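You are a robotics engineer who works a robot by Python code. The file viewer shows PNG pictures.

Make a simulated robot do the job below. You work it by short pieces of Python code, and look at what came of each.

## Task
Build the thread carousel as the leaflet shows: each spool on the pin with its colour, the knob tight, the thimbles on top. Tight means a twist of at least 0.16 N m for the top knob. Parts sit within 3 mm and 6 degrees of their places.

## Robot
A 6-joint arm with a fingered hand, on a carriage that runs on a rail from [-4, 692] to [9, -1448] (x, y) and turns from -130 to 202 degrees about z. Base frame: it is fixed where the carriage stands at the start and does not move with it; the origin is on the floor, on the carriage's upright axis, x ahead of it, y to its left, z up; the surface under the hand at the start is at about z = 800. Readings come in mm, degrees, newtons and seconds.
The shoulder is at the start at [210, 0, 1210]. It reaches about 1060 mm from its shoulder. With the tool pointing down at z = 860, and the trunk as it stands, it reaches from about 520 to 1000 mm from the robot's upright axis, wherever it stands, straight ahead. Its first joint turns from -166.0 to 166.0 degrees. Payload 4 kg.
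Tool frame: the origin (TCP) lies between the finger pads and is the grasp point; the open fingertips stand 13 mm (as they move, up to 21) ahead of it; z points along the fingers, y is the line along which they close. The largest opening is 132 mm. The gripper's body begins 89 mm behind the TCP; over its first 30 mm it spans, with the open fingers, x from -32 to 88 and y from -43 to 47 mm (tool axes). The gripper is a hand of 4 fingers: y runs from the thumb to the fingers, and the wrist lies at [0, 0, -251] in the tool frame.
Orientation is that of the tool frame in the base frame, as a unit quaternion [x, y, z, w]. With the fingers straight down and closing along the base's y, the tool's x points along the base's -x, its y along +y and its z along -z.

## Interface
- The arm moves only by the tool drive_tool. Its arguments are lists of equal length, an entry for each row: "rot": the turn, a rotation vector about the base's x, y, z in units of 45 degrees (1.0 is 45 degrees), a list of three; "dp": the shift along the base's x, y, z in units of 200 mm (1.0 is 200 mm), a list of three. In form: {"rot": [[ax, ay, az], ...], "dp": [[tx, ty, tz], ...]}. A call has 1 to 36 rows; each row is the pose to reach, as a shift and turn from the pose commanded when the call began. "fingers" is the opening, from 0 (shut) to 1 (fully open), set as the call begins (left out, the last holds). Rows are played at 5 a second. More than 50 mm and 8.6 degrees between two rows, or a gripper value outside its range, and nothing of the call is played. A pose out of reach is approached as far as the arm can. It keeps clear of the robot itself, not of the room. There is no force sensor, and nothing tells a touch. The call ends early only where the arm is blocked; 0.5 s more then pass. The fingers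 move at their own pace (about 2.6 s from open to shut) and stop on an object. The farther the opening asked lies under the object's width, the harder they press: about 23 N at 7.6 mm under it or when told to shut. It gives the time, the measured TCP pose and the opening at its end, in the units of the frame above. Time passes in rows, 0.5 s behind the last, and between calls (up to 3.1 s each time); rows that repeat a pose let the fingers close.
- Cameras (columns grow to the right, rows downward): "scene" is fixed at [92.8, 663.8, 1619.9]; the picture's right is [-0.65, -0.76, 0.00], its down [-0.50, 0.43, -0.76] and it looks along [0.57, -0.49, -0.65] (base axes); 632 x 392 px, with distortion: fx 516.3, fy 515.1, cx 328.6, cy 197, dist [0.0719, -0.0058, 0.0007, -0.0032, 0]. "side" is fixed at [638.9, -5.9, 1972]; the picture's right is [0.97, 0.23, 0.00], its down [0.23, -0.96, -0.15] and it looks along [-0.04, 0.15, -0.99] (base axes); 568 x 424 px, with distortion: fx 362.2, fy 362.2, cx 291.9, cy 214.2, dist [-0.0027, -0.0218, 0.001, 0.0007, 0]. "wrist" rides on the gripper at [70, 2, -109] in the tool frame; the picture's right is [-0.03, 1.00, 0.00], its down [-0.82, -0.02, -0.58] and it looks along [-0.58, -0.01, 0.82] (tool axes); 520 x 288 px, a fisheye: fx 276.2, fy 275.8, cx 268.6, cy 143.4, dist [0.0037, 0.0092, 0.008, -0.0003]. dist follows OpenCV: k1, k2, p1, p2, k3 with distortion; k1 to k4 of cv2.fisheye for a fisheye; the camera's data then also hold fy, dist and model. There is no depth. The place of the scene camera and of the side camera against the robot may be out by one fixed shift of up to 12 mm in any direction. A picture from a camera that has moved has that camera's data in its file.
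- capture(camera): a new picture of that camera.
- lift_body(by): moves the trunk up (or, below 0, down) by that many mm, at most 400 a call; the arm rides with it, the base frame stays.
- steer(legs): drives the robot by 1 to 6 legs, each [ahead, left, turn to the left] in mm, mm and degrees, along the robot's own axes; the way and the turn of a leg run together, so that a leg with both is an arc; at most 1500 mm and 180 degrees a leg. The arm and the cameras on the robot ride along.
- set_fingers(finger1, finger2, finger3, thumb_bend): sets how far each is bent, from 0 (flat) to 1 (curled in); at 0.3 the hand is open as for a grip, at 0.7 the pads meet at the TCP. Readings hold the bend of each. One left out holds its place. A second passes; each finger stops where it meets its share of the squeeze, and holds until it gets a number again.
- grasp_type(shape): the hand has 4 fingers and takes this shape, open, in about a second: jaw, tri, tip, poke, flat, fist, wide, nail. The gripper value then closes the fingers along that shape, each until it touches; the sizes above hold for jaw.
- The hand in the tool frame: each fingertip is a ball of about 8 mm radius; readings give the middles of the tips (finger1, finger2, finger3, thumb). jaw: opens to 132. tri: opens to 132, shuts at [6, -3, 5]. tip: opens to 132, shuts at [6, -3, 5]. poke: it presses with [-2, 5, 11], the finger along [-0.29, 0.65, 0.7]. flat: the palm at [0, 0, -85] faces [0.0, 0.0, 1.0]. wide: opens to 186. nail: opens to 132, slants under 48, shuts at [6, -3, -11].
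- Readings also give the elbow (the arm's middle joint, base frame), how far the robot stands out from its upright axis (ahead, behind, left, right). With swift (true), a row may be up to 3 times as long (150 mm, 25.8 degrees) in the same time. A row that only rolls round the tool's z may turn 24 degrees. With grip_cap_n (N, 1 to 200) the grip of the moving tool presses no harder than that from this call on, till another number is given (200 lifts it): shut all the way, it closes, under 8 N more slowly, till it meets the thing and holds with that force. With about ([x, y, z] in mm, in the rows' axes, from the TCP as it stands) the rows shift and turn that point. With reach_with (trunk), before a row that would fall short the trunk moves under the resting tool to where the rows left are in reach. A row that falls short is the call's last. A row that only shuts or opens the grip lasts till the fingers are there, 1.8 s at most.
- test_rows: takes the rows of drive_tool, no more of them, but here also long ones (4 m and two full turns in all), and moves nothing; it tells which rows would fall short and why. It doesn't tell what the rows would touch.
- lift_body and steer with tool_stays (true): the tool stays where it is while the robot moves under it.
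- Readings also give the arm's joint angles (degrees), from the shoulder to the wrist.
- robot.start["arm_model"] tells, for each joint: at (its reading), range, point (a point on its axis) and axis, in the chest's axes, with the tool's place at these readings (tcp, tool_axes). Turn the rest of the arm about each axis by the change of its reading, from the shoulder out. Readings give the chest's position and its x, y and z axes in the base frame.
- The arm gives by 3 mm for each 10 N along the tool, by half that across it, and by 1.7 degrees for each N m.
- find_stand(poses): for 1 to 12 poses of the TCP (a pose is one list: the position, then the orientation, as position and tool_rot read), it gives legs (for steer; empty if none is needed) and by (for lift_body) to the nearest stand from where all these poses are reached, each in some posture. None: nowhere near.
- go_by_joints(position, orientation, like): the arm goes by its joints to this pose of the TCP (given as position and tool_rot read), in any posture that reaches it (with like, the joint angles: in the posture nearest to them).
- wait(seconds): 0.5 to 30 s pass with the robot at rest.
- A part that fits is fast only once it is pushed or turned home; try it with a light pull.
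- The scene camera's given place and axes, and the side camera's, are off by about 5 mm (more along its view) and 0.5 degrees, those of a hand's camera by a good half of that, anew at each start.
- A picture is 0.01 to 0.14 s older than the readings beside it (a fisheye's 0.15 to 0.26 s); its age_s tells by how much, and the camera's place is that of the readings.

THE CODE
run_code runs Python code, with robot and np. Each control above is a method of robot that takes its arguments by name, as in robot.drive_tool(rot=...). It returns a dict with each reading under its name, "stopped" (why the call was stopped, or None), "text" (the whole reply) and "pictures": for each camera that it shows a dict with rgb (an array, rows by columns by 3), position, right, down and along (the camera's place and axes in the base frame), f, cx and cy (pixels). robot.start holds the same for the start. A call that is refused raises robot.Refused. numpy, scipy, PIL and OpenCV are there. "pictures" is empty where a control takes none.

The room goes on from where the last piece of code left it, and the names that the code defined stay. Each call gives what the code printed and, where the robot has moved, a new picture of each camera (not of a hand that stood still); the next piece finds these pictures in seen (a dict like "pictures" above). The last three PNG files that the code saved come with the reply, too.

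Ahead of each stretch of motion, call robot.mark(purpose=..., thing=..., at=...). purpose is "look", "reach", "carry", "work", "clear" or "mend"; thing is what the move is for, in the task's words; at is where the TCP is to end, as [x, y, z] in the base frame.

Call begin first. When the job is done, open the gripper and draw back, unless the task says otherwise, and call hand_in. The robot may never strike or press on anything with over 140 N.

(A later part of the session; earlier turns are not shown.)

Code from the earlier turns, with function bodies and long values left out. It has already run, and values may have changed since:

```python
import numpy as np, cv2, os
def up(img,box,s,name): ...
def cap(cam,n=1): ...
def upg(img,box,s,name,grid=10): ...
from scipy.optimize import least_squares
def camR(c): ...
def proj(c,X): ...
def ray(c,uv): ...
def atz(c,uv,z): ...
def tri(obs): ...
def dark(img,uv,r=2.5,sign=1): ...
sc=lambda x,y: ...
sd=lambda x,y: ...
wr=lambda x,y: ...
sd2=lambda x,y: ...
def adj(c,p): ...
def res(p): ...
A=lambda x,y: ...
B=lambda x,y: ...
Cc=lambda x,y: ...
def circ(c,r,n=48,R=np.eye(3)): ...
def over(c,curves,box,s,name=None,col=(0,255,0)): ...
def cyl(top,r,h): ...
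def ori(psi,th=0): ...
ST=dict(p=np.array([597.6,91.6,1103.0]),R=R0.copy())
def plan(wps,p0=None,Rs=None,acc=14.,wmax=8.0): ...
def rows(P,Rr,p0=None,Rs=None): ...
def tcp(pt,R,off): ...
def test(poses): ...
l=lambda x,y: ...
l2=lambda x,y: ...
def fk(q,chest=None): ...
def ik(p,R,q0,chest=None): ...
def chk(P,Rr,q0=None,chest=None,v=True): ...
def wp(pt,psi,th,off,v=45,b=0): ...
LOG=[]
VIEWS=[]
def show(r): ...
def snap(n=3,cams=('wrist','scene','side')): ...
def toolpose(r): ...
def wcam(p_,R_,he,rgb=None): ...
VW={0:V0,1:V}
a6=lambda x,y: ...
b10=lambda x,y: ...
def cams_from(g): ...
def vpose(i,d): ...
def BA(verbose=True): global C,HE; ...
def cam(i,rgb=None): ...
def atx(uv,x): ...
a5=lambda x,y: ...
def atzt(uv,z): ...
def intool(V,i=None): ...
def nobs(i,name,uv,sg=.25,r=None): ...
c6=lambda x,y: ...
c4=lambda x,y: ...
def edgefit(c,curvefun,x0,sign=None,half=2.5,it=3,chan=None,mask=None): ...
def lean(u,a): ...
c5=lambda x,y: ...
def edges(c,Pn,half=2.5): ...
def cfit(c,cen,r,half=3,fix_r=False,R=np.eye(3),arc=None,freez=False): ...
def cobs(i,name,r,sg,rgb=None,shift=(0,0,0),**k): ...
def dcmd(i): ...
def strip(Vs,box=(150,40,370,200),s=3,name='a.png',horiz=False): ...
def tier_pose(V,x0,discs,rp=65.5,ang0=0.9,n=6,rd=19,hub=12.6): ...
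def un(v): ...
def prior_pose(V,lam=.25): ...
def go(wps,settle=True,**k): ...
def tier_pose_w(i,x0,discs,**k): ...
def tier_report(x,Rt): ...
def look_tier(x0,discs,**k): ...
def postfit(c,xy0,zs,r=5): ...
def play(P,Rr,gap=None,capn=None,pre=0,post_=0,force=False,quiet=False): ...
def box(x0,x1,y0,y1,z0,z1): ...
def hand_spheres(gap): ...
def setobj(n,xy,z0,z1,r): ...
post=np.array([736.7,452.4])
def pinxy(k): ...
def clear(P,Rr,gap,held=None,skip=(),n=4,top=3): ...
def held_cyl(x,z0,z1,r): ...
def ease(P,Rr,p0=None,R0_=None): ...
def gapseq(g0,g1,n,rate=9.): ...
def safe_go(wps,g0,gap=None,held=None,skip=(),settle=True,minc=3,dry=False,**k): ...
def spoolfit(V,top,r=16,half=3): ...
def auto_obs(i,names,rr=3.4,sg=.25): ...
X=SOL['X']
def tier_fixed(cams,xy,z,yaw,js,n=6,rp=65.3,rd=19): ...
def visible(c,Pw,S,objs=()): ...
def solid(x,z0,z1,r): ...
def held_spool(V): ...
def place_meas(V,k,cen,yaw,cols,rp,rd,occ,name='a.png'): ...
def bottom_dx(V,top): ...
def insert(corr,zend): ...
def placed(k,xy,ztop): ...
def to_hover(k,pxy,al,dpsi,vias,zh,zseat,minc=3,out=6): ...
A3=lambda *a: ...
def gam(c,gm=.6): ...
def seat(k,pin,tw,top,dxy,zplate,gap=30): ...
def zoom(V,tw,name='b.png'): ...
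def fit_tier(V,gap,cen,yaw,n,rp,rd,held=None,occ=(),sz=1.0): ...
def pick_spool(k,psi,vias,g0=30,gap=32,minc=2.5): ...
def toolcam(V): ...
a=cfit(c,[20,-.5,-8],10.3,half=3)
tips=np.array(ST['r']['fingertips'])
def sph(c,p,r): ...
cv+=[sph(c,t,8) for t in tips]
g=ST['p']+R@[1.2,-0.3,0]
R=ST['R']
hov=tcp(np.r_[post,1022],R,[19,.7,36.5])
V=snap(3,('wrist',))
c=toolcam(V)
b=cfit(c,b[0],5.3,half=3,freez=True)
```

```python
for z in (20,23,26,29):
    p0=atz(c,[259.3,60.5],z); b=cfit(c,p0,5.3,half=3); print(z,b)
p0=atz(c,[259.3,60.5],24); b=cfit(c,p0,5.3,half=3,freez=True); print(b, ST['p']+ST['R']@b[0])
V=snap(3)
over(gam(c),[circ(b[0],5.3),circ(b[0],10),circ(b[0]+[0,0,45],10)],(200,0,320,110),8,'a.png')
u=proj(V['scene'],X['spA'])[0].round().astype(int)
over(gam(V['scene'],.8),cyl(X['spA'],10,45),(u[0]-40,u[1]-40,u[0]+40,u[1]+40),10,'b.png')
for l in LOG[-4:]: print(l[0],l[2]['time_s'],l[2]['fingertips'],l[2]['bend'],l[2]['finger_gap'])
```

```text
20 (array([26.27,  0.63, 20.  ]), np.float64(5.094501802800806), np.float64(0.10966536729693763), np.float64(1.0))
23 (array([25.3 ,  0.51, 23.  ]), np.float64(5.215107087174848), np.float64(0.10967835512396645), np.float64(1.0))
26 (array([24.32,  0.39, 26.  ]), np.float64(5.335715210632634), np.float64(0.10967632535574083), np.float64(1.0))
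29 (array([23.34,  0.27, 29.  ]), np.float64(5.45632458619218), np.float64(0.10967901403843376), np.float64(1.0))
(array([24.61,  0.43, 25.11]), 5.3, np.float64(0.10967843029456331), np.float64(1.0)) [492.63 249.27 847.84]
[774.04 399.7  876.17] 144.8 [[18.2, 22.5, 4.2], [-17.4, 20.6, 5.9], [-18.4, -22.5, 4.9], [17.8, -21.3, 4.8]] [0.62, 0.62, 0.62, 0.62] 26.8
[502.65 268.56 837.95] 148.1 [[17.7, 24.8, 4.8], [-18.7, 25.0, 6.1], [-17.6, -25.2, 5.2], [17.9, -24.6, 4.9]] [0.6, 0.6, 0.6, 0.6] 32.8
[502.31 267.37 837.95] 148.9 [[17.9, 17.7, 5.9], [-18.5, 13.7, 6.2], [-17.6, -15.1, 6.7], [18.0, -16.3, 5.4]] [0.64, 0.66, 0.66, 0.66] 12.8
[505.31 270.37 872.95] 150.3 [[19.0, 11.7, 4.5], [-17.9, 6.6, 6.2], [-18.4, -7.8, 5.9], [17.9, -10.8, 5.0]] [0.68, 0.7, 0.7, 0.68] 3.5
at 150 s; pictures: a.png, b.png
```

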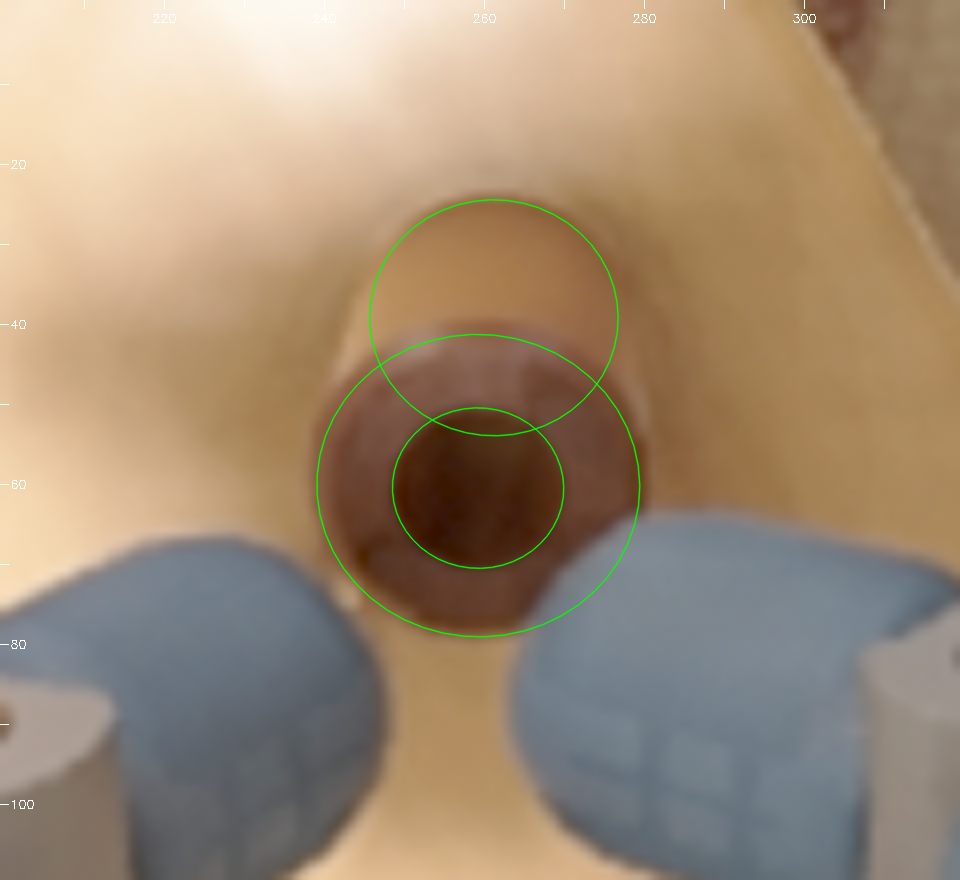

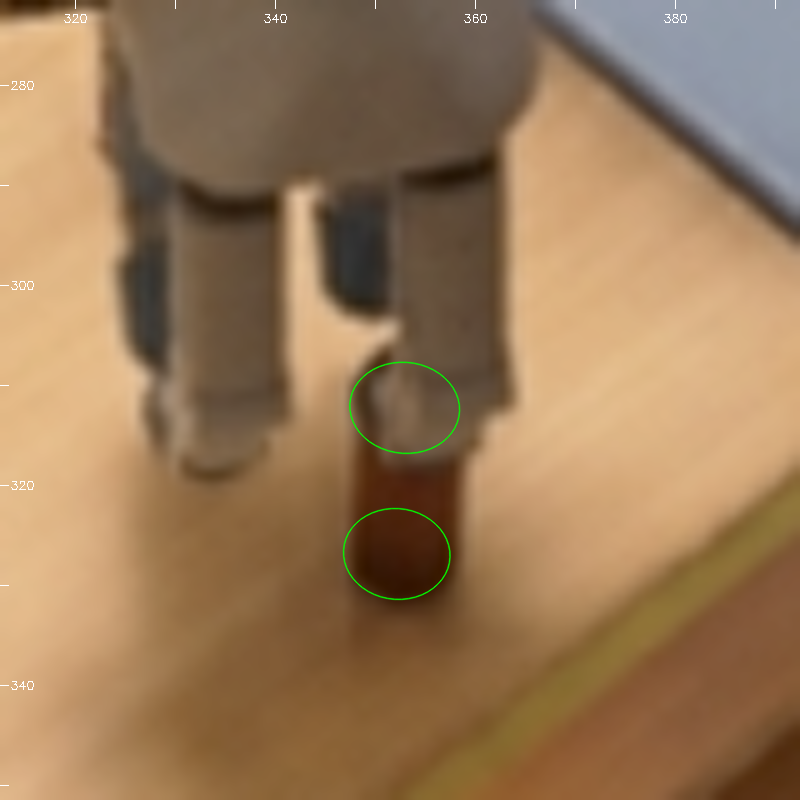

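```python
for i,l in enumerate(LOG):
    r=l[2]
    print(i,r['time_s'],r.get('shape'),'p',l[0].round(0),'gap',r['finger_gap'],'y',[t[1] for t in r['fingertips']],'x',[t[0] for t in r['fingertips']],'z',[t[2] for t in r['fingertips']])
```

```text
aw p [541. 302. 870.] gap 44.9 y [31.2, 30.3, -31.4, -30.7] x [17.6, -18.3, -18.0, 18.1] z [6.1, 5.7, 4.1, 5.5]
1 4.8 jaw p [564. 279. 824.] gap 41.0 y [27.8, 27.9, -28.0, -29.2] x [17.7, -18.1, -17.3, 17.1] z [4.7, 4.1, 5.2, 5.4]
2 5.8 jaw p [564. 279. 824.] gap 26.0 y [23.7, 18.7, -18.2, -20.4] x [18.0, -18.0, -17.2, 17.9] z [5.7, 4.5, 4.8, 5.4]
3 8.9 jaw p [ 740.  443. 1051.] gap 23.0 y [20.9, 20.2, -20.9, -20.4] x [17.8, -17.5, -18.1, 17.9] z [5.1, 6.4, 5.4, 5.4]
4 13.0 jaw p [696. 390. 861.] gap 31.5 y [24.3, 24.4, -23.6, -23.8] x [18.6, -18.6, -18.5, 17.3] z [5.3, 4.8, 6.0, 4.5]
5 14.2 jaw p [698. 394. 822.] gap 32.3 y [24.3, 24.4, -23.9, -23.8] x [18.6, -18.6, -17.9, 17.3] z [5.3, 4.8, 5.4, 4.5]
6 16.2 jaw p [698. 394. 822.] gap 0.0 y [7.1, 11.1, -15.0, -6.2] x [17.8, -17.8, -18.1, 19.3] z [7.5, 5.1, 5.3, 6.0]
7 17.4 jaw p [696. 391. 847.] gap 0.0 y [2.6, 3.1, -10.5, -3.9] x [17.4, -17.8, -18.1, 19.8] z [5.9, 2.3, 3.6, 4.8]
8 20.2 jaw p [ 735.  455. 1038.] gap 0.0 y [3.4, 3.1, -10.5, -1.3] x [18.7, -17.8, -18.1, 20.5] z [6.5, 2.3, 3.6, 4.6]
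9 21.9 jaw p [ 734.  454. 1004.] gap 0.0 y [3.4, 2.5, -10.5, -2.4] x [18.7, -18.2, -18.1, 19.8] z [6.5, 3.1, 3.6, 4.1]
10 23.5 jaw p [735. 455. 935.] gap 0.0 y [3.4, 2.5, -10.5, -2.4] x [18.7, -18.2, -18.1, 19.8] z [6.5, 3.1, 3.6, 4.1]
11 24.6 jaw p [735. 455. 935.] gap 36.1 y [26.8, 26.7, -26.9, -25.6] x [17.6, -19.0, -17.8, 18.2] z [6.2, 5.5, 4.5, 5.4]
12 28.4 jaw p [860.  49. 877.] gap 35.8 y [26.3, 26.7, -25.8, -25.6] x [17.7, -19.0, -17.6, 18.8] z [4.3, 5.5, 5.1, 4.8]
13 29.6 jaw p [859.  49. 839.] gap 24.8 y [19.6, 20.1, -19.6, -20.3] x [18.4, -17.7, -18.6, 19.4] z [4.6, 5.2, 4.6, 5.1]
14 31.5 jaw p [859.  49. 839.] gap 0.0 y [9.7, 6.3, -5.7, -4.0] x [18.3, -17.7, -18.1, 19.3] z [5.7, 4.8, 5.6, 5.6]
15 32.5 jaw p [859.  49. 869.] gap 0.0 y [7.5, 6.3, -5.7, -4.0] x [18.1, -17.7, -18.1, 19.3] z [5.2, 4.8, 5.6, 5.6]
16 35.5 jaw p [868.  45. 852.] gap 41.9 y [29.2, 28.9, -29.2, -29.0] x [18.5, -18.1, -17.6, 18.9] z [5.6, 5.1, 6.4, 4.8]
17 36.2 jaw p [869.  43. 849.] gap 41.5 y [29.2, 28.9, -29.2, -28.0] x [18.5, -18.1, -17.6, 18.2] z [5.6, 5.1, 6.4, 5.1]
18 37.4 jaw p [869.  43. 849.] gap 20.4 y [22.5, 16.5, -17.4, -18.7] x [18.2, -18.3, -18.2, 18.3] z [5.9, 5.3, 5.0, 6.3]
19 38.7 jaw p [869.  43. 859.] gap 17.8 y [19.5, 13.7, -14.1, -17.0] x [18.7, -17.7, -17.3, 18.8] z [5.5, 5.2, 4.6, 6.3]
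20 43.5 jaw p [875.  41. 840.] gap 39.0 y [28.2, 26.9, -28.8, -28.1] x [17.5, -18.4, -17.9, 18.0] z [5.1, 4.5, 5.7, 4.3]
21 45.6 jaw p [875.  41. 840.] gap 19.4 y [17.7, 14.1, -14.2, -17.6] x [18.1, -18.2, -18.5, 17.7] z [5.0, 3.4, 4.2, 4.4]
22 47.0 jaw p [875.  41. 852.] gap 19.1 y [17.7, 10.8, -11.7, -17.6] x [18.1, -17.5, -17.9, 17.7] z [5.0, 2.5, 3.0, 4.4]
23 51.1 jaw p [859.  50. 884.] gap 131.6 y [73.8, 74.3, -74.3, -75.0] x [17.2, -18.0, -17.7, 18.1] z [5.3, 4.5, 4.4, 5.2]
24 53.9 wide p [859.  50. 812.] gap 185.2 y [102.5, 102.9, -101.0, -100.3] x [17.6, -17.9, -18.4, 19.0] z [-12.9, -12.1, -11.6, -13.5]
25 56.8 wide p [859.  50. 825.] gap 168.1 y [89.6, 89.7, -90.0, -89.6] x [18.6, -18.4, -18.1, 17.9] z [-5.2, -6.3, -5.9, -5.9]
26 61.6 wide p [ 737.  452. 1020.] gap 168.1 y [89.6, 89.7, -90.0, -89.6] x [18.6, -18.4, -18.1, 17.9] z [-5.2, -6.3, -5.9, -5.9]
27 63.0 wide p [737. 453. 996.] gap 168.1 y [89.6, 89.7, -90.0, -89.6] x [18.6, -18.4, -18.1, 17.9] z [-5.2, -6.3, -5.9, -5.9]
28 64.6 wide p [737. 453. 932.] gap 168.1 y [89.6, 89.7, -90.0, -89.6] x [18.6, -18.4, -18.1, 17.9] z [-5.2, -6.3, -5.9, -5.9]
29 66.1 wide p [737. 453. 932.] gap 184.6 y [102.1, 101.2, -102.3, -101.5] x [18.2, -18.6, -18.5, 18.7] z [-11.7, -12.3, -11.8, -14.1]
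30 70.1 wide p [524. -94. 873.] gap 35.1 y [24.1, 24.9, -25.3, -24.9] x [17.8, -18.0, -18.5, 17.9] z [5.7, 5.3, 5.0, 6.2]
31 71.2 wide p [526. -93. 841.] gap 35.1 y [24.1, 24.9, -25.3, -24.9] x [17.8, -18.0, -18.5, 17.9] z [5.7, 5.3, 5.0, 6.2]
32 73.6 wide p [526. -93. 841.] gap 7.6 y [10.0, 9.8, -10.7, -9.6] x [18.2, -17.4, -17.8, 19.3] z [5.1, 4.5, 5.4, 5.7]
33 74.6 wide p [526. -93. 861.] gap 7.6 y [10.0, 9.8, -10.7, -9.6] x [18.2, -17.9, -17.8, 19.3] z [5.1, 4.6, 5.4, 5.7]
34 79.0 wide p [802. 457. 918.] gap 7.2 y [10.0, 10.7, -10.7, -9.8] x [18.2, -18.2, -17.8, 18.5] z [5.1, 4.6, 5.4, 4.2]
35 80.6 wide p [801. 456. 876.] gap 7.2 y [10.0, 10.7, -10.7, -9.8] x [18.2, -18.2, -17.8, 18.5] z [5.1, 4.6, 5.4, 4.2]
36 82.0 wide p [801. 456. 876.] gap 29.6 y [23.3, 22.5, -22.7, -21.3] x [17.8, -17.8, -18.0, 19.2] z [4.9, 4.9, 5.6, 5.2]
37 87.3 wide p [ 513. -258.  842.] gap 32.5 y [24.3, 23.9, -24.8, -23.4] x [18.2, -18.0, -18.2, 18.7] z [4.7, 5.4, 4.5, 4.8]
38 88.9 wide p [ 513. -258.  842.] gap 5.8 y [9.3, 11.1, -10.7, -8.2] x [17.9, -18.1, -18.4, 18.9] z [4.4, 4.9, 4.5, 3.9]
39 94.9 wide p [766. 511. 918.] gap 4.1 y [8.1, 10.5, -10.7, -7.2] x [18.0, -17.9, -18.4, 19.0] z [4.4, 4.8, 4.5, 3.3]
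40 96.6 wide p [765. 511. 878.] gap 4.1 y [8.1, 10.5, -10.7, -7.2] x [18.0, -17.9, -18.4, 19.0] z [4.4, 4.8, 4.5, 3.3]
41 97.6 wide p [765. 511. 878.] gap 30.6 y [23.5, 22.4, -22.9, -23.3] x [18.0, -18.6, -18.4, 17.7] z [5.0, 4.6, 5.6, 5.4]
42 102.7 wide p [ 680. -102.  842.] gap 32.0 y [23.9, 24.4, -24.0, -24.0] x [17.7, -17.7, -18.1, 17.5] z [5.2, 5.6, 4.8, 5.4]
43 104.2 wide p [ 680. -102.  842.] gap 5.0 y [6.5, 10.6, -11.9, -9.1] x [17.9, -18.3, -17.7, 19.1] z [3.7, 5.0, 5.3, 5.0]
44 109.0 wide p [700. 507. 918.] gap 6.2 y [6.6, 10.6, -11.9, -8.8] x [17.9, -18.3, -17.7, 18.8] z [5.0, 5.0, 5.3, 3.4]
45 110.5 wide p [699. 507. 877.] gap 6.2 y [6.6, 10.6, -11.9, -8.8] x [17.9, -18.3, -17.7, 18.8] z [5.0, 5.0, 5.3, 3.4]
46 111.9 wide p [699. 507. 877.] gap 32.2 y [24.5, 23.9, -24.4, -21.7] x [18.1, -17.3, -17.9, 18.3] z [4.5, 6.1, 4.9, 4.7]
47 115.0 wide p [656. 243. 836.] gap 34.5 y [24.5, 23.9, -24.4, -24.0] x [18.1, -17.3, -17.9, 19.9] z [4.5, 6.1, 4.9, 4.8]
48 116.8 wide p [656. 243. 836.] gap 0.0 y [10.5, 8.3, -8.2, -8.9] x [18.2, -18.0, -17.3, 19.6] z [6.8, 5.8, 6.3, 5.4]
49 117.6 wide p [656. 243. 850.] gap 0.0 y [7.6, 4.4, -5.9, -4.7] x [17.9, -18.5, -18.0, 18.3] z [4.5, 5.1, 5.0, 5.1]
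50 120.6 wide p [672. 448. 918.] gap 0.0 y [7.6, 4.4, -4.1, -4.7] x [17.9, -18.5, -18.1, 18.3] z [4.5, 5.1, 4.6, 5.1]
51 122.3 wide p [674. 448. 878.] gap 0.0 y [7.6, 4.4, -4.1, -4.7] x [17.9, -18.5, -18.1, 18.3] z [4.5, 5.1, 4.6, 5.1]
52 123.3 wide p [674. 448. 878.] gap 32.4 y [23.8, 24.2, -24.3, -24.1] x [17.6, -18.4, -18.0, 17.7] z [4.5, 4.5, 4.5, 5.7]
53 126.3 wide p [787. 201. 836.] gap 33.9 y [23.8, 24.2, -24.3, -24.1] x [17.6, -18.4, -18.0, 17.7] z [4.5, 4.5, 4.5, 5.7]
54 127.9 wide p [787. 201. 836.] gap 3.0 y [10.1, 14.5, -10.4, -8.0] x [18.1, -17.7, -17.5, 18.9] z [4.6, 5.1, 4.3, 5.2]
55 130.7 wide p [708. 394. 918.] gap 1.6 y [8.1, 10.7, -7.7, -6.7] x [18.0, -17.5, -18.4, 18.8] z [5.8, 4.3, 4.7, 4.6]
56 132.3 wide p [709. 394. 877.] gap 1.6 y [8.1, 10.7, -7.7, -6.7] x [18.0, -17.5, -18.4, 18.8] z [5.8, 4.3, 4.7, 4.6]
57 133.3 wide p [709. 394. 877.] gap 30.5 y [22.7, 24.9, -22.9, -22.9] x [18.3, -17.6, -18.0, 17.7] z [5.6, 5.1, 4.3, 4.7]
58 136.8 wide p [539.  70. 842.] gap 32.1 y [24.6, 24.9, -23.7, -24.3] x [18.2, -17.6, -17.8, 18.0] z [4.5, 5.1, 3.6, 5.1]
59 138.3 wide p [539.  70. 842.] gap 0.0 y [10.6, 10.0, -8.0, -6.4] x [18.2, -18.2, -19.0, 18.2] z [6.5, 6.9, 7.6, 6.8]
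60 142.1 wide p [773. 398. 918.] gap 0.0 y [8.8, 8.9, -6.2, -4.5] x [17.7, -18.2, -18.3, 19.3] z [5.5, 5.3, 6.1, 6.3]
61 143.6 wide p [774. 400. 876.] gap 0.0 y [8.8, 8.9, -6.2, -4.5] x [17.7, -18.2, -18.3, 19.3] z [5.5, 5.3, 6.1, 6.3]
62 144.8 wide p [774. 400. 876.] gap 26.8 y [22.5, 20.6, -22.5, -21.3] x [18.2, -17.4, -18.4, 17.8] z [4.2, 5.9, 4.9, 4.8]
63 148.1 wide p [503. 269. 838.] gap 32.8 y [24.8, 25.0, -25.2, -24.6] x [17.7, -18.7, -17.6, 17.9] z [4.8, 6.1, 5.2, 4.9]
64 148.9 wide p [502. 267. 838.] gap 12.8 y [17.7, 13.7, -15.1, -16.3] x [17.9, -18.5, -17.6, 18.0] z [5.9, 6.2, 6.7, 5.4]
65 150.3 wide p [505. 270. 873.] gap 3.5 y [11.7, 6.6, -7.8, -10.8] x [19.0, -17.9, -18.4, 17.9] z [4.5, 6.2, 5.9, 5.0]
at 150 s; pictures: none, as the robot has not moved
```

```python
R=ST['R']; X['spA']=np.array([493.1,249.9,845.7]); setobj('spA',X['spA'],800.5,845.7,10.3)
g=tcp(X['spA'],R,[17.8,.3,-11]); print(g)
robot.mark(purpose='mend',thing='spacer',at=g.round().tolist())
go([(np.r_[g[:2],866],R,5,3),(g,R,14,0)],gap=31,capn=200)
V=snap(3,('wrist',)); c=toolcam(V)
b=cfit(c,[18,0,-11],5.4,half=3,freez=True); print(b)
over(gam(c),[circ(b[0],5.4),circ(b[0],10.2),circ(b[0]+[0,0,45],10.2)],(170,30,360,190),6,'a.png')
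```

```text
[502.26 265.17 834.7 ]
n 6 ok min [ -42.   43.  130.    0.    2. -108.] max [ -42.   49.  131.    0.    6. -108.] step [0. 2. 1. 1. 1. 1.] end [ -42.   49.  130.    0.    2. -108.]
t 151.8 stop None pos [503.1, 264.8, 834.0] cmd [502.3 265.2 834.7] rot [-0.5, 0.866, 0.0, 0.002] gap 30.9 q [-42.2, 48.6, 0.0, 130.0, -3.2, 1.3, -104.6] chest [210.9, -0.6, 1211.2]
  tips [[18.0, 22.4, 4.4], [-18.0, 22.6, 5.1], [-17.4, -22.4, 5.3], [18.3, -23.6, 5.3]] bend [0.61, 0.61, 0.61, 0.61]
(array([ 17.72,   2.23, -11.24]), 5.4, np.float64(0.06757346200338724), np.float64(1.0))
at 152 s; pictures: scene, wrist, side, a.png
```

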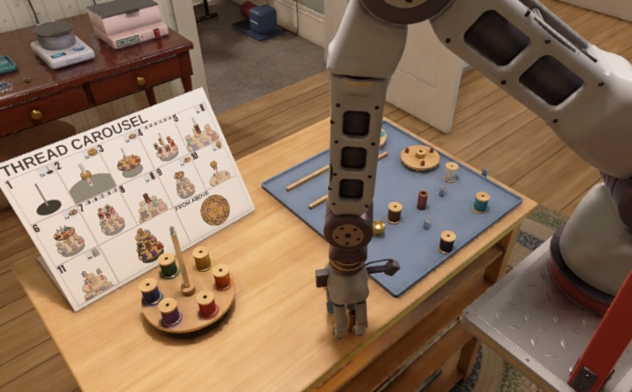

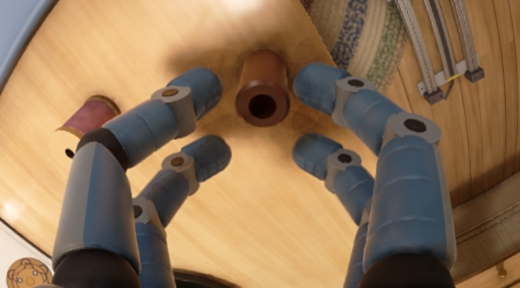

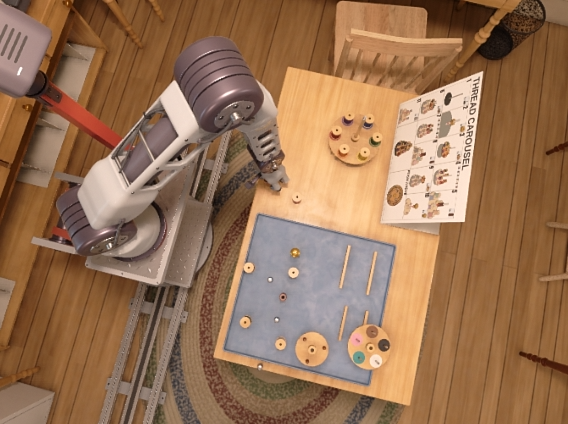

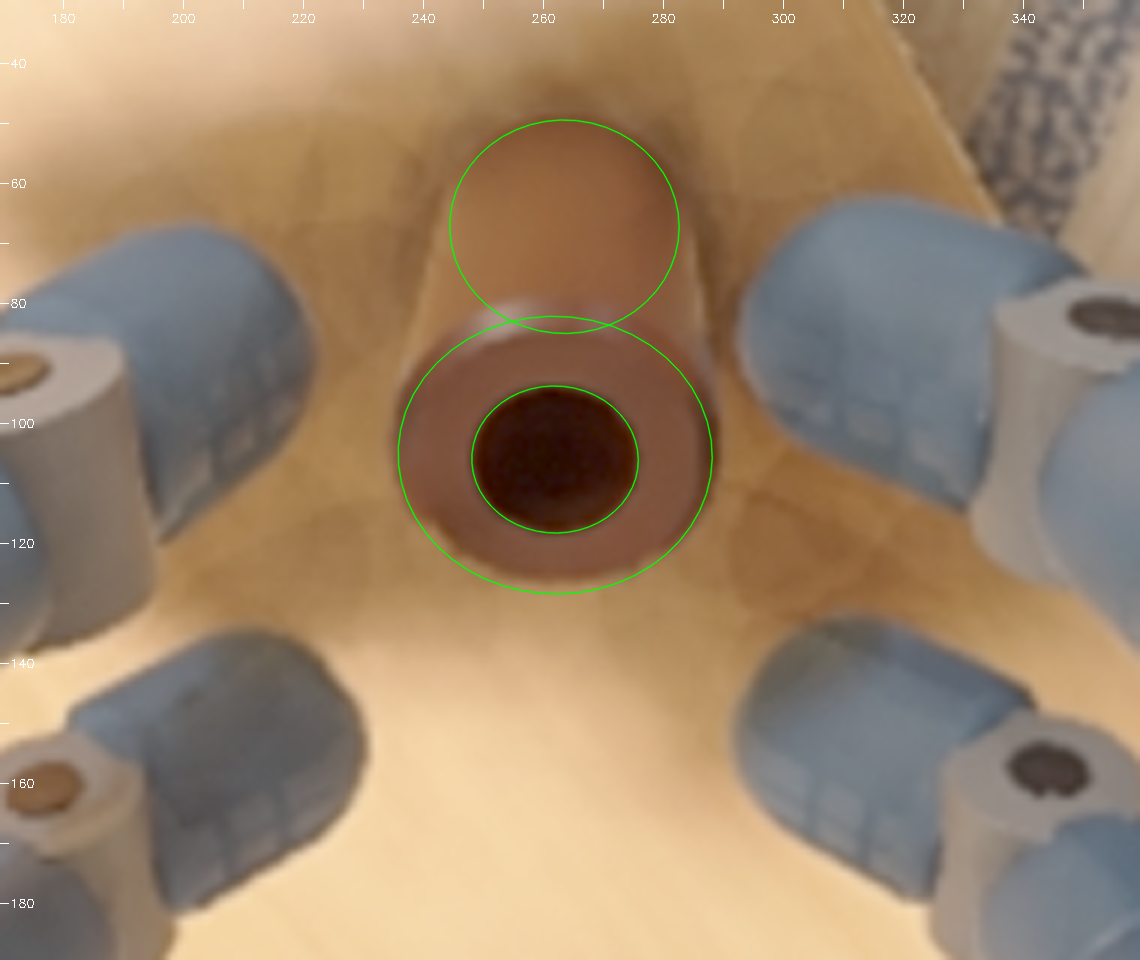

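```python
R=ST['R']; g=ST['p']+R@[0,1.7,0]
play([g],[R],quiet=True)
V0=snap(3,('wrist',)); print(cfit(toolcam(V0),[17.7,.5,-11],5.4,half=3,freez=True))
play([g],[R],gap=0,capn=12,quiet=True)
V=snap(3,('wrist',)); c=toolcam(V)
b=cfit(c,[17.7,.5,-11],5.4,half=4,freez=True); print(b)
over(gam(c),[circ(b[0],5.4),circ(b[0],10.2),circ(b[0]+[0,0,45],10.2)],(170,30,360,190),6,'a.png')
```

```text
t 152.3 stop None pos [501.9, 264.9, 835.2] cmd [500.8 266.  834.7] rot [-0.5, 0.866, 0.0, 0.002] gap 30.9 q [-42.3, 48.6, 0.0, 130.1, -3.4, 1.2, -104.2] chest [211.0, -0.6, 1211.2]
  tips [[18.0, 22.4, 4.4], [-18.0, 22.6, 5.1], [-17.4, -22.4, 5.3], [18.3, -23.6, 5.3]] bend [0.61, 0.61, 0.61, 0.61]
(array([ 17.13,   1.18, -11.56]), 5.4, np.float64(0.07666639940922709), np.float64(1.0))
t 153.5 stop None pos [501.7, 265.0, 835.2] cmd [500.8 266.  834.7] rot [-0.5, 0.866, 0.0, 0.002] gap 14.3 q [-42.4, 48.5, 0.0, 130.1, -3.5, 1.3, -104.1] chest [210.9, -0.6, 1211.2]
  tips [[18.0, 17.0, 6.1], [-18.0, 10.5, 4.3], [-17.7, -10.4, 4.8], [18.4, -17.8, 5.0]] bend [0.64, 0.69, 0.69, 0.64]
(array([ 17.14,  -0.11, -11.23]), 5.4, np.float64(0.08404963548677467), np.float64(1.0))
at 153 s; pictures: scene, wrist, side, a.png
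```

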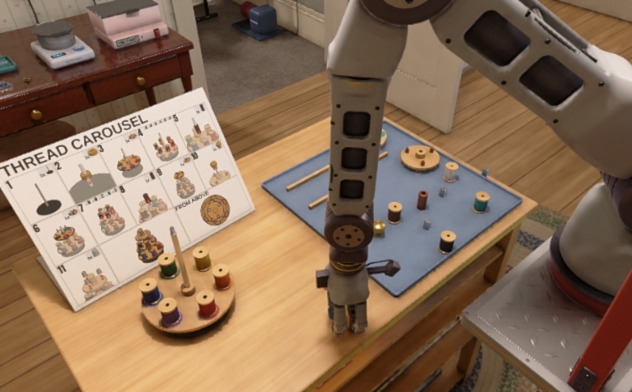

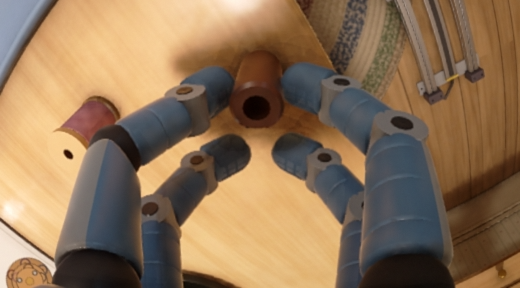

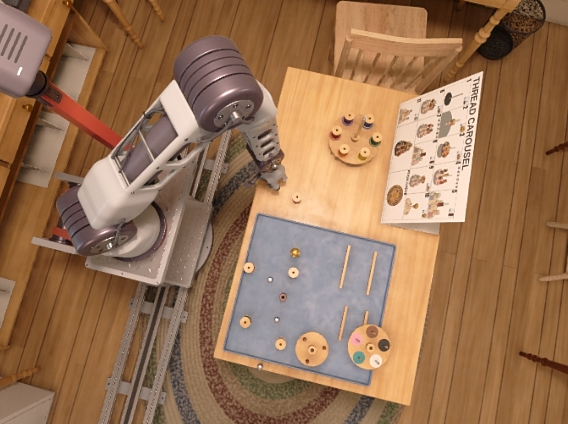

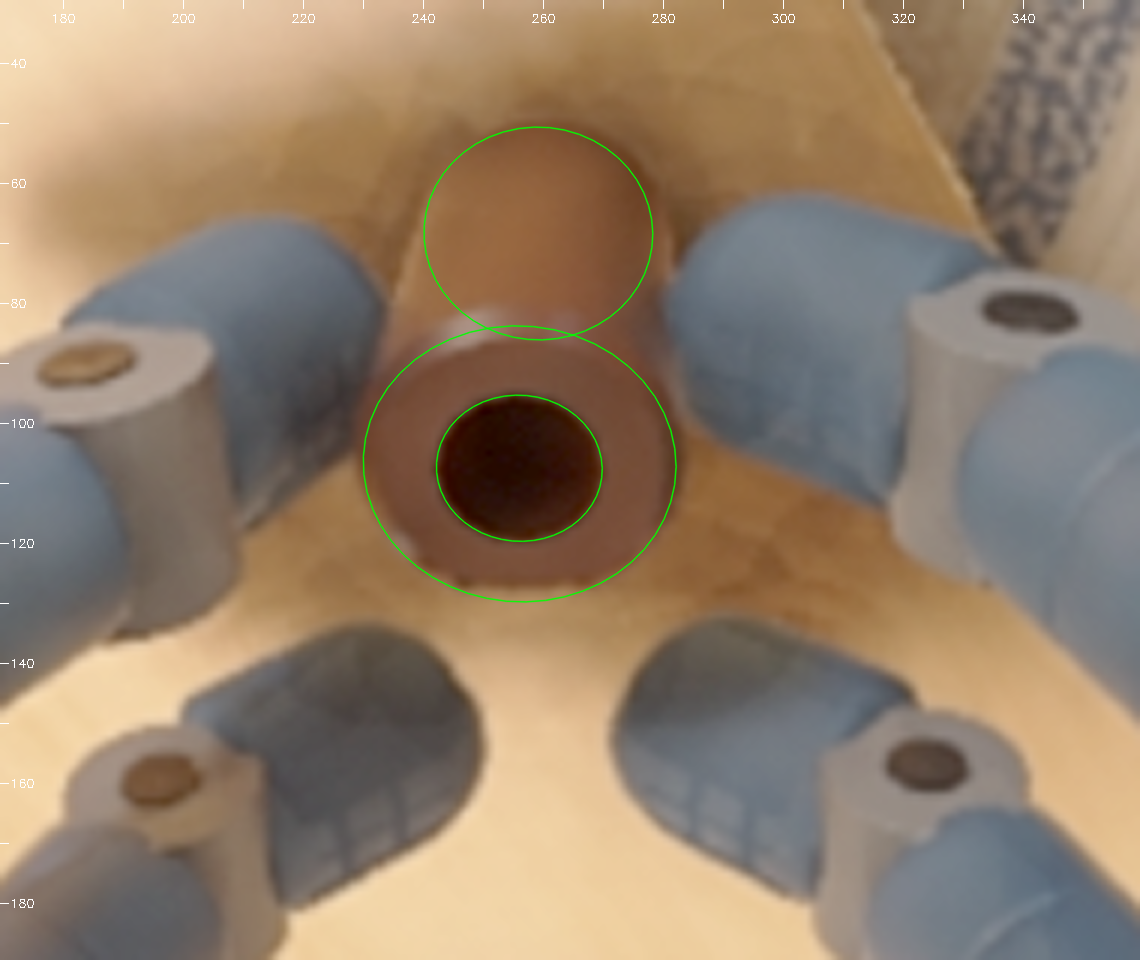

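```python
R=ST['R']; g=ST['p'].copy()
play([g]*3,[R]*3,quiet=True)
V0=snap(3,('wrist',)); print(cfit(toolcam(V0),[17.1,0,-11],5.4,half=3,freez=True))
play([g+[0,0,3],g+[0,0,7],g+[0,0,8]],[R]*3,quiet=True)
V=snap(3,('wrist',)); c=toolcam(V)
b=cfit(c,[17.1,0,-11],5.4,half=4,freez=True); print(b)
strip([V0,V],box=(170,30,360,190),s=4,horiz=True)
```

```text
t 154.4 stop None pos [501.7, 265.0, 835.2] cmd [500.8 266.  834.7] rot [-0.5, 0.866, 0.0, 0.002] gap 11.5 q [-42.4, 48.5, 0.0, 130.1, -3.5, 1.2, -104.1] chest [210.9, -0.6, 1211.2]
  tips [[17.6, 15.5, 5.3], [-18.0, 5.6, 4.1], [-18.3, -4.7, 4.2], [17.6, -15.7, 4.8]] bend [0.66, 0.71, 0.71, 0.64]
(array([ 16.59,  -1.02, -11.95]), 5.4, np.float64(0.10559569864065264), np.float64(1.0))
t 155.3 stop None pos [500.5, 264.8, 843.0] cmd [500.8 266.  842.7] rot [-0.5, 0.866, -0.001, 0.002] gap 11.5 q [-42.5, 47.3, 0.0, 130.5, -3.5, 2.1, -104.0] chest [210.9, -0.7, 1211.2]
  tips [[17.6, 15.5, 5.3], [-18.0, 5.6, 4.1], [-18.3, -4.7, 4.2], [17.6, -15.7, 4.8]] bend [0.66, 0.71, 0.71, 0.64]
(array([ 16.64,  -0.75, -12.05]), 5.4, np.float64(0.057446182905034664), np.float64(1.0))
at 155 s; pictures: scene, wrist, side, a.png
```

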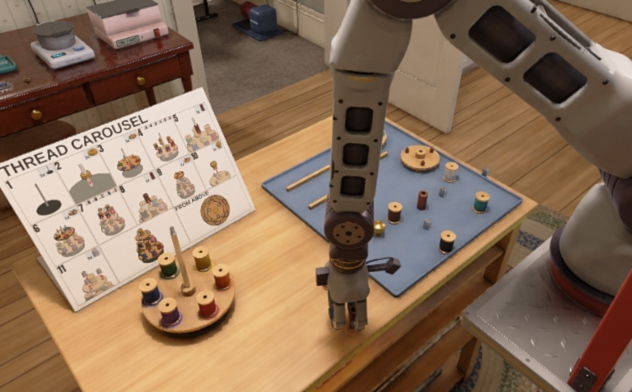

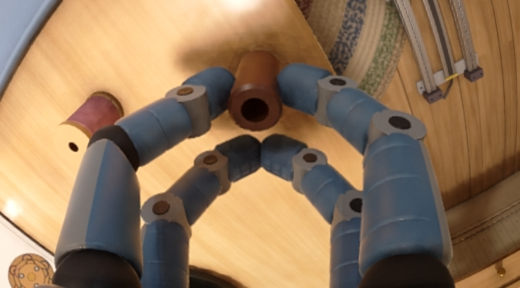

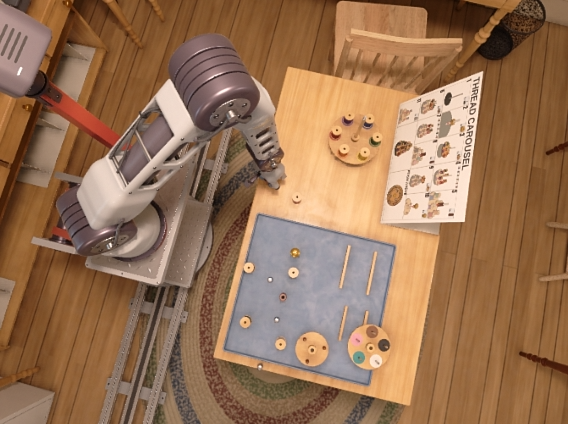

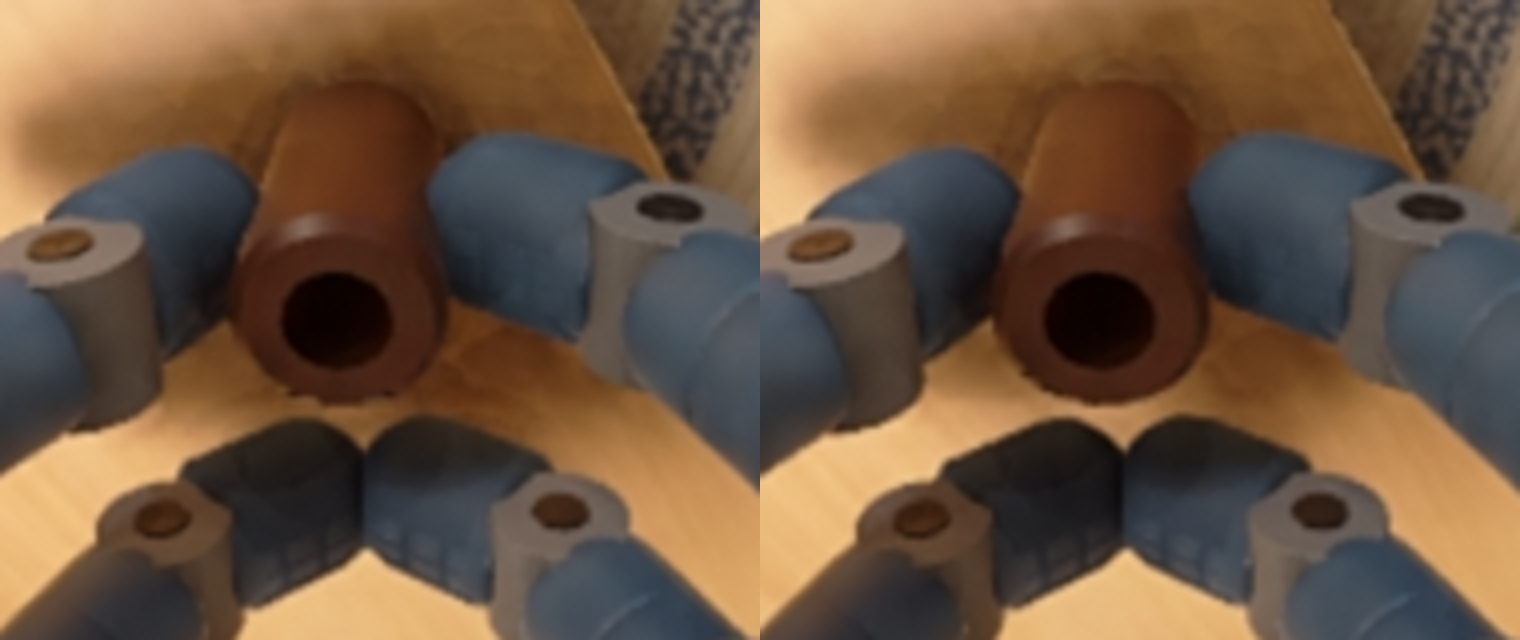

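```python
def spacer_fit(V,top0,L=45,r=10.35,name=None):
    c=toolcam(V); b=cfit(c,top0,5.4,half=4,freez=True); top=b[0]
    def curves(x):
        bot=np.r_[x[:2],top[2]+L-1.2]; ax=bot-top; ax/=np.linalg.norm(ax)
        v=bot-c['position']; e2=np.cross(ax,v); e2/=np.linalg.norm(e2); e2*=np.sign(e2[1]); e1=np.cross(e2,ax); e1*=np.sign(e1[0])
        t=np.radians(np.linspace(-100,100,41)); arc=bot+r*(np.cos(t)[:,None]*e1+np.sin(t)[:,None]*e2)
        return arc
    x=top[:2].copy()
    for h in(4,2.5,1.8):
        tg,N,ok=edges(c,curves(x),h); s=least_squares(lambda y:((proj(c,curves(y))-tg)*N).sum(1)[ok],x,loss='cauchy',f_scale=.3); x=s.x
    bot=np.r_[x,top[2]+L]
    print('  spacer top',top,'bot',bot,'tilt deg',np.degrees((bot-top)[:2]/L).round(1),'res',round(b[2],2),np.median(np.abs(s.fun)).round(2))
    if name: over(gam(c),[circ(top,5.4),curves(x)],(215,35,305,135),9,name)
    return top,bot
top,bot=spacer_fit(V,[16.6,-.8,-12],name='a.png')
_=spacer_fit(VIEWS[-5],[17.1,1.2,-11.5])
_=spacer_fit(VIEWS[-6],[17.7,2.2,-11.2])
```

```text
spacer top [ 16.64  -0.75 -12.05] bot [18.58 -0.07 32.95] tilt deg [2.5 0.9] res 0.06 0.35
  spacer top [ 17.75   2.24 -11.3 ] bot [18.7   2.32 33.7 ] tilt deg [1.2 0.1] res 0.07 0.21
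  spacer top [13.55 -0.4  -1.28] bot [14.95 -2.52 43.72] tilt deg [ 1.8 -2.7] res 0.44 0.54
at 155 s; pictures: a.png
```

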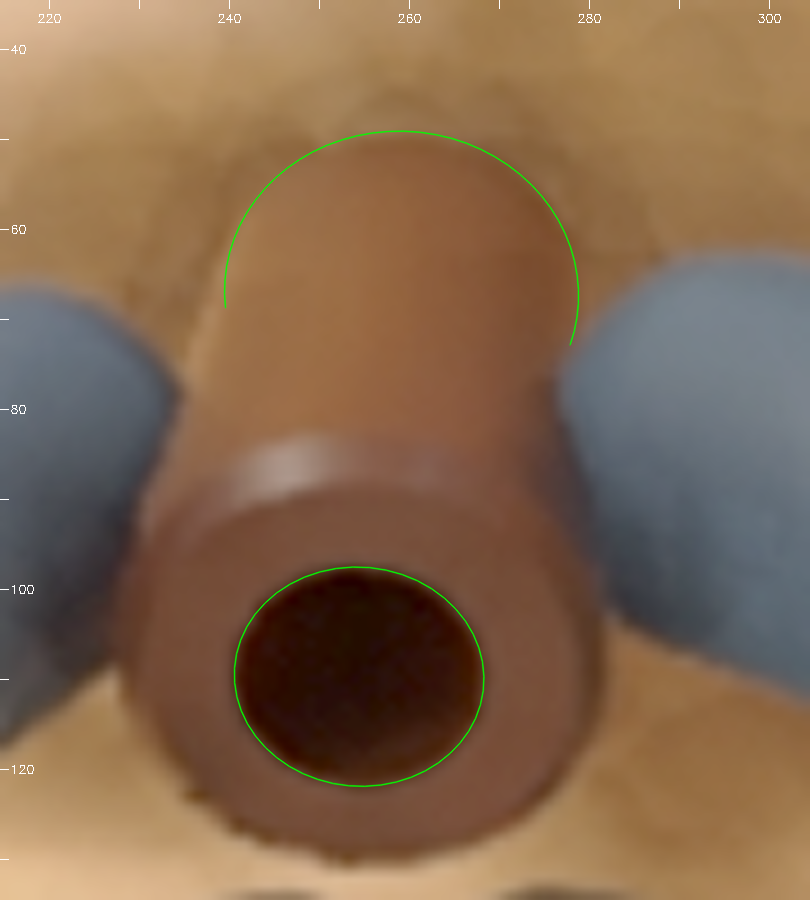

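```python
R=ST['R']; sbot=np.array([17.6,-.15,33]); hov=tcp(np.r_[post,1018],R,sbot); print(hov)
robot.mark(purpose='carry',thing='spacer',at=[round(hov[0]),round(hov[1]),931])
HSP=held_cyl(17,-12,33,10.4)
safe_go([(ST['p']+[10,10,70],R,30,45),(hov+[-50,-40,16],R,42,50),(hov+[0,0,12],R,22,9),(hov,R,10,0)],15,held=HSP,skip=('spA',),minc=3)
V=snap(3); VW[max(VW)+1]=V
top,bot=spacer_fit(V,top)
pt,Rt=V['cmd']; cw=wcam(pt,Rt,HE,V['wrist']['rgb'])
cv=[circ(np.r_[post,z],r) for z,r in((1011,3.2),(997,5),(856.7,12.6),(900,5),(950,5))]+[circ(pt+Rt@sbot,10.3),circ(pt+Rt@top,10.3)]
over(gam(cw),cv,(190,0,330,140),7,'a.png')
u=proj(V['scene'],np.r_[post,1015])[0].round().astype(int)
over(gam(V['scene'],.8),cv,(u[0]-30,u[1]-35,u[0]+30,u[1]+35),12,'b.png')
```

```text
[ 745.37  467.72 1051.  ]
clear [(7.4, 'post', 16.0), (48.4, 'pink', 0.0), (117.0, 'orange', 7.0)]
n 16 ok min [ -43.   36.   65.    0.    4. -109.] max [ -41.   52.  131.    0.   63. -107.] step [0. 4. 8. 4. 6. 4.] end [ -41.   52.   66.    0.   63. -109.]
t 158.8 stop None pos [744.8, 468.2, 1051.1] cmd [ 745.4  467.7 1051. ] rot [-0.5, 0.866, 0.0, 0.002] gap 11.5 q [-41.1, 51.9, 0.0, 65.5, -0.1, 62.5, -108.8] chest [211.0, -0.6, 1211.2]
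  tips [[17.6, 15.5, 5.3], [-18.0, 5.6, 4.1], [-18.3, -4.7, 4.2], [17.6, -15.7, 4.8]] bend [0.66, 0.71, 0.71, 0.64]
  spacer top [13.63 -0.74 -3.43] bot [17.72 -0.47 41.57] tilt deg [5.2 0.4] res 0.23 0.19
at 159 s; pictures: scene, wrist, side, a.png, b.png
```

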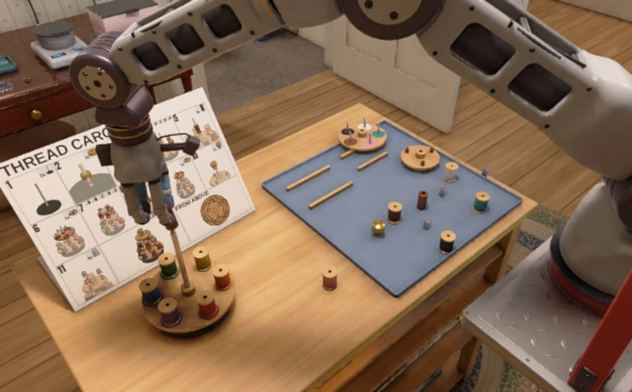

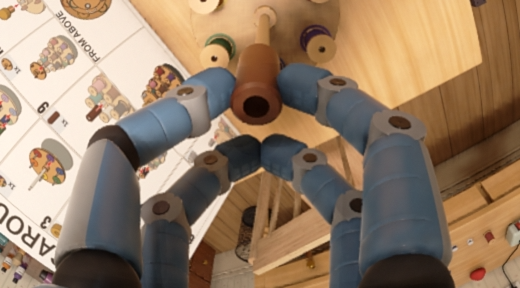

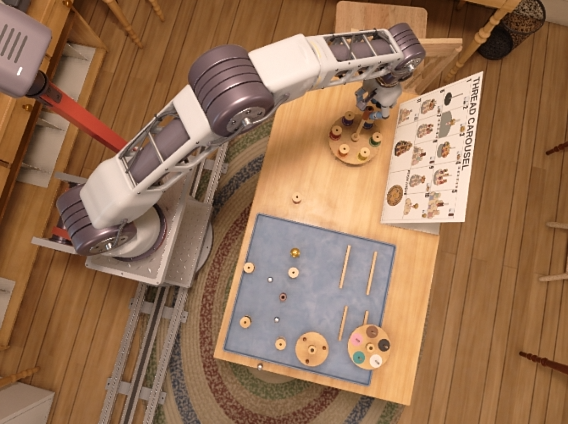

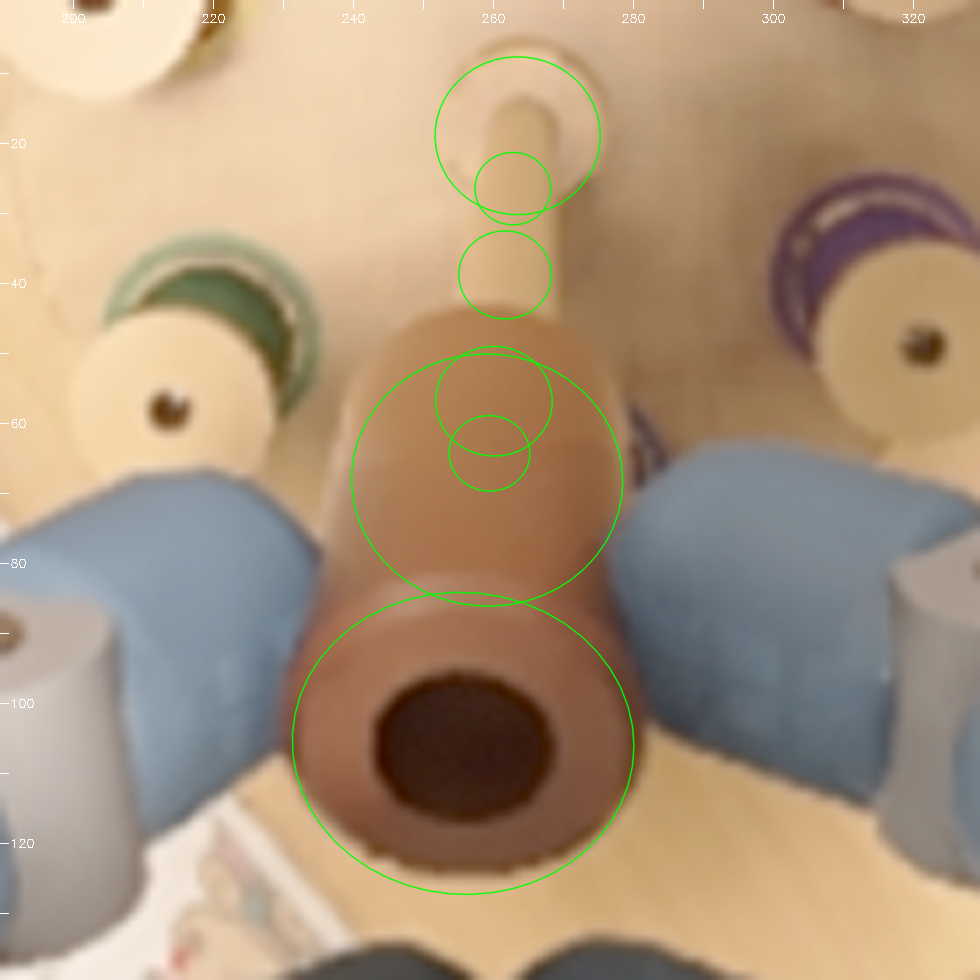

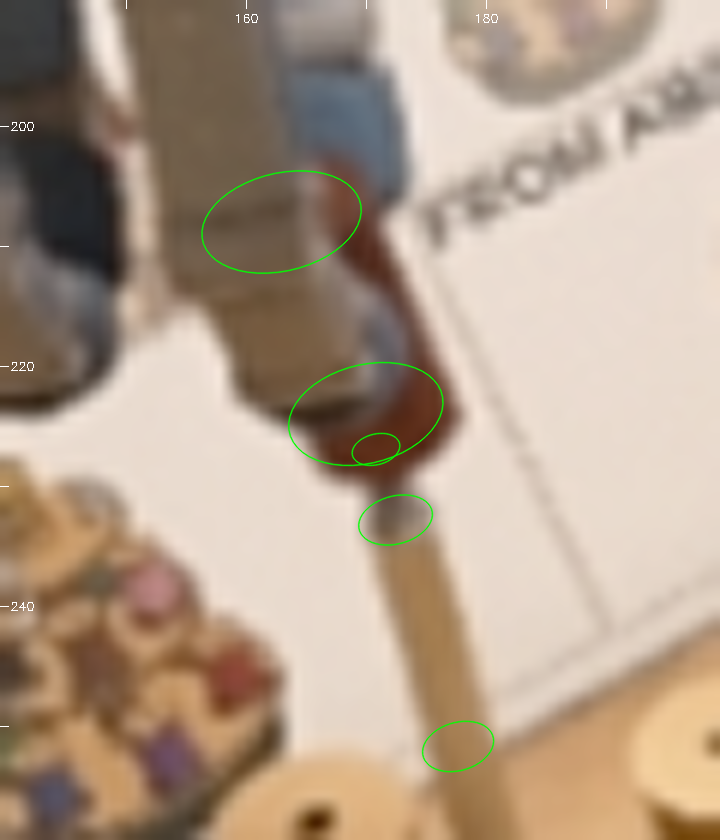

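```python
def axR(ax):
    ax=ax/np.linalg.norm(ax); e2=np.cross(ax,[1,0,0]); e2/=np.linalg.norm(e2); e2*=np.sign(e2[1]); e1=np.cross(e2,ax); return np.c_[e1,e2,ax]
def spacer_fit5(V,x0,name=None,r=10.35,L=45,rb=5.4):
    c=toolcam(V)
    def curves(x):
        Ra=axR(np.r_[np.tan(np.radians(x[3:5])),1]); top=x[:3]; ax=Ra[:,2]; bot=top+ax*(L-1.2)
        t=np.radians(np.linspace(-95,95,31)); arc=bot+r*(np.cos(t)[:,None]*Ra[:,0]+np.sin(t)[:,None]*Ra[:,1])
        t=np.radians(np.linspace(125,235,21)); arc2=top+(r-1.0)*(np.cos(t)[:,None]*Ra[:,0]+np.sin(t)[:,None]*Ra[:,1])
        return [circ(top,rb,72,Ra),arc]
    x=np.array(x0,float)
    for h in(4,2.5,1.8,1.8):
        E=[edges(c,u,h) for u in curves(x)]
        s=least_squares(lambda y:np.concatenate([w*((proj(c,u)-tg)*N).sum(1)[ok] for w,u,(tg,N,ok) in zip((1,.6),curves(y),E)]),x,loss='cauchy',f_scale=.25); x=s.x
    Ra=axR(np.r_[np.tan(np.radians(x[3:5])),1]); bot=x[:3]+Ra[:,2]*L
    print('  spacer top',x[:3],'tilt',x[3:].round(1),'bot',bot,'pinch',x[:3]+Ra[:,2]*(5-x[2]),'res',np.median(np.abs(s.fun)).round(2))
    if name: over(gam(c),curves(x),(215,35,305,135),9,name)
    return x,bot,Ra
for v,x0 in ((VIEWS[-6],[17.7,2.2,-11.2,0,0]),(VIEWS[-2],[16.6,-.8,-12,0,0])): spacer_fit5(v,x0)
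V2=snap(4)
for v in (V,V2): xs,bot,Ra=spacer_fit5(v,[15,-.7,-6,5,0],'a.png')
cv=[circ(np.r_[post,z],r) for z,r in((1011,3.2),(997,5),(950,5))]+[circ(pt+Rt@bot,10.3,48,Rt@Ra),circ(pt+Rt@xs[:3],10.3,48,Rt@Ra)]
over(gam(V2['scene'],.8),cv,(u[0]-22,u[1]-28,u[0]+22,u[1]+28),16,'b.png')
print('bottom world',pt+Rt@bot)
print(postfit(cw,post,[870,890,910,930])); print(postfit(V2['scene'],post,[950,970,985]))
```

```text
spacer top [ 18.04   2.26 -11.85] tilt [1.  0.1] bot [18.85  2.31 33.15] pinch [18.34  2.28  5.  ] res 0.09
  spacer top [ 17.2   -0.68 -13.09] tilt [2.1 0.7] bot [18.81 -0.14 31.88] pinch [17.85 -0.46  4.99] res 0.09
  spacer top [15.65 -0.49 -7.34] tilt [7.1 0.7] bot [21.22  0.06 37.31] pinch [17.18 -0.34  4.9 ] res 0.07
  spacer top [15.62 -0.49 -7.28] tilt [7.1 0.7] bot [21.22  0.04 37.37] pinch [17.15 -0.34  4.9 ] res 0.08
bottom world [ 734.73  449.36 1013.63]
[(870, array([736.52, 452.53]), np.float64(4.83)), (890, array([736.72, 452.39]), np.float64(4.36)), (910, array([736.27, 452.72]), np.float64(4.87)), (930, array([736.  , 452.92]), np.float64(4.43))]
[(950, array([736.64, 452.23]), np.float64(4.5)), (970, array([736.54, 451.91]), np.float64(4.6)), (985, array([736.59, 452.05]), np.float64(4.64))]
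at 159 s; pictures: a.png, b.png
```

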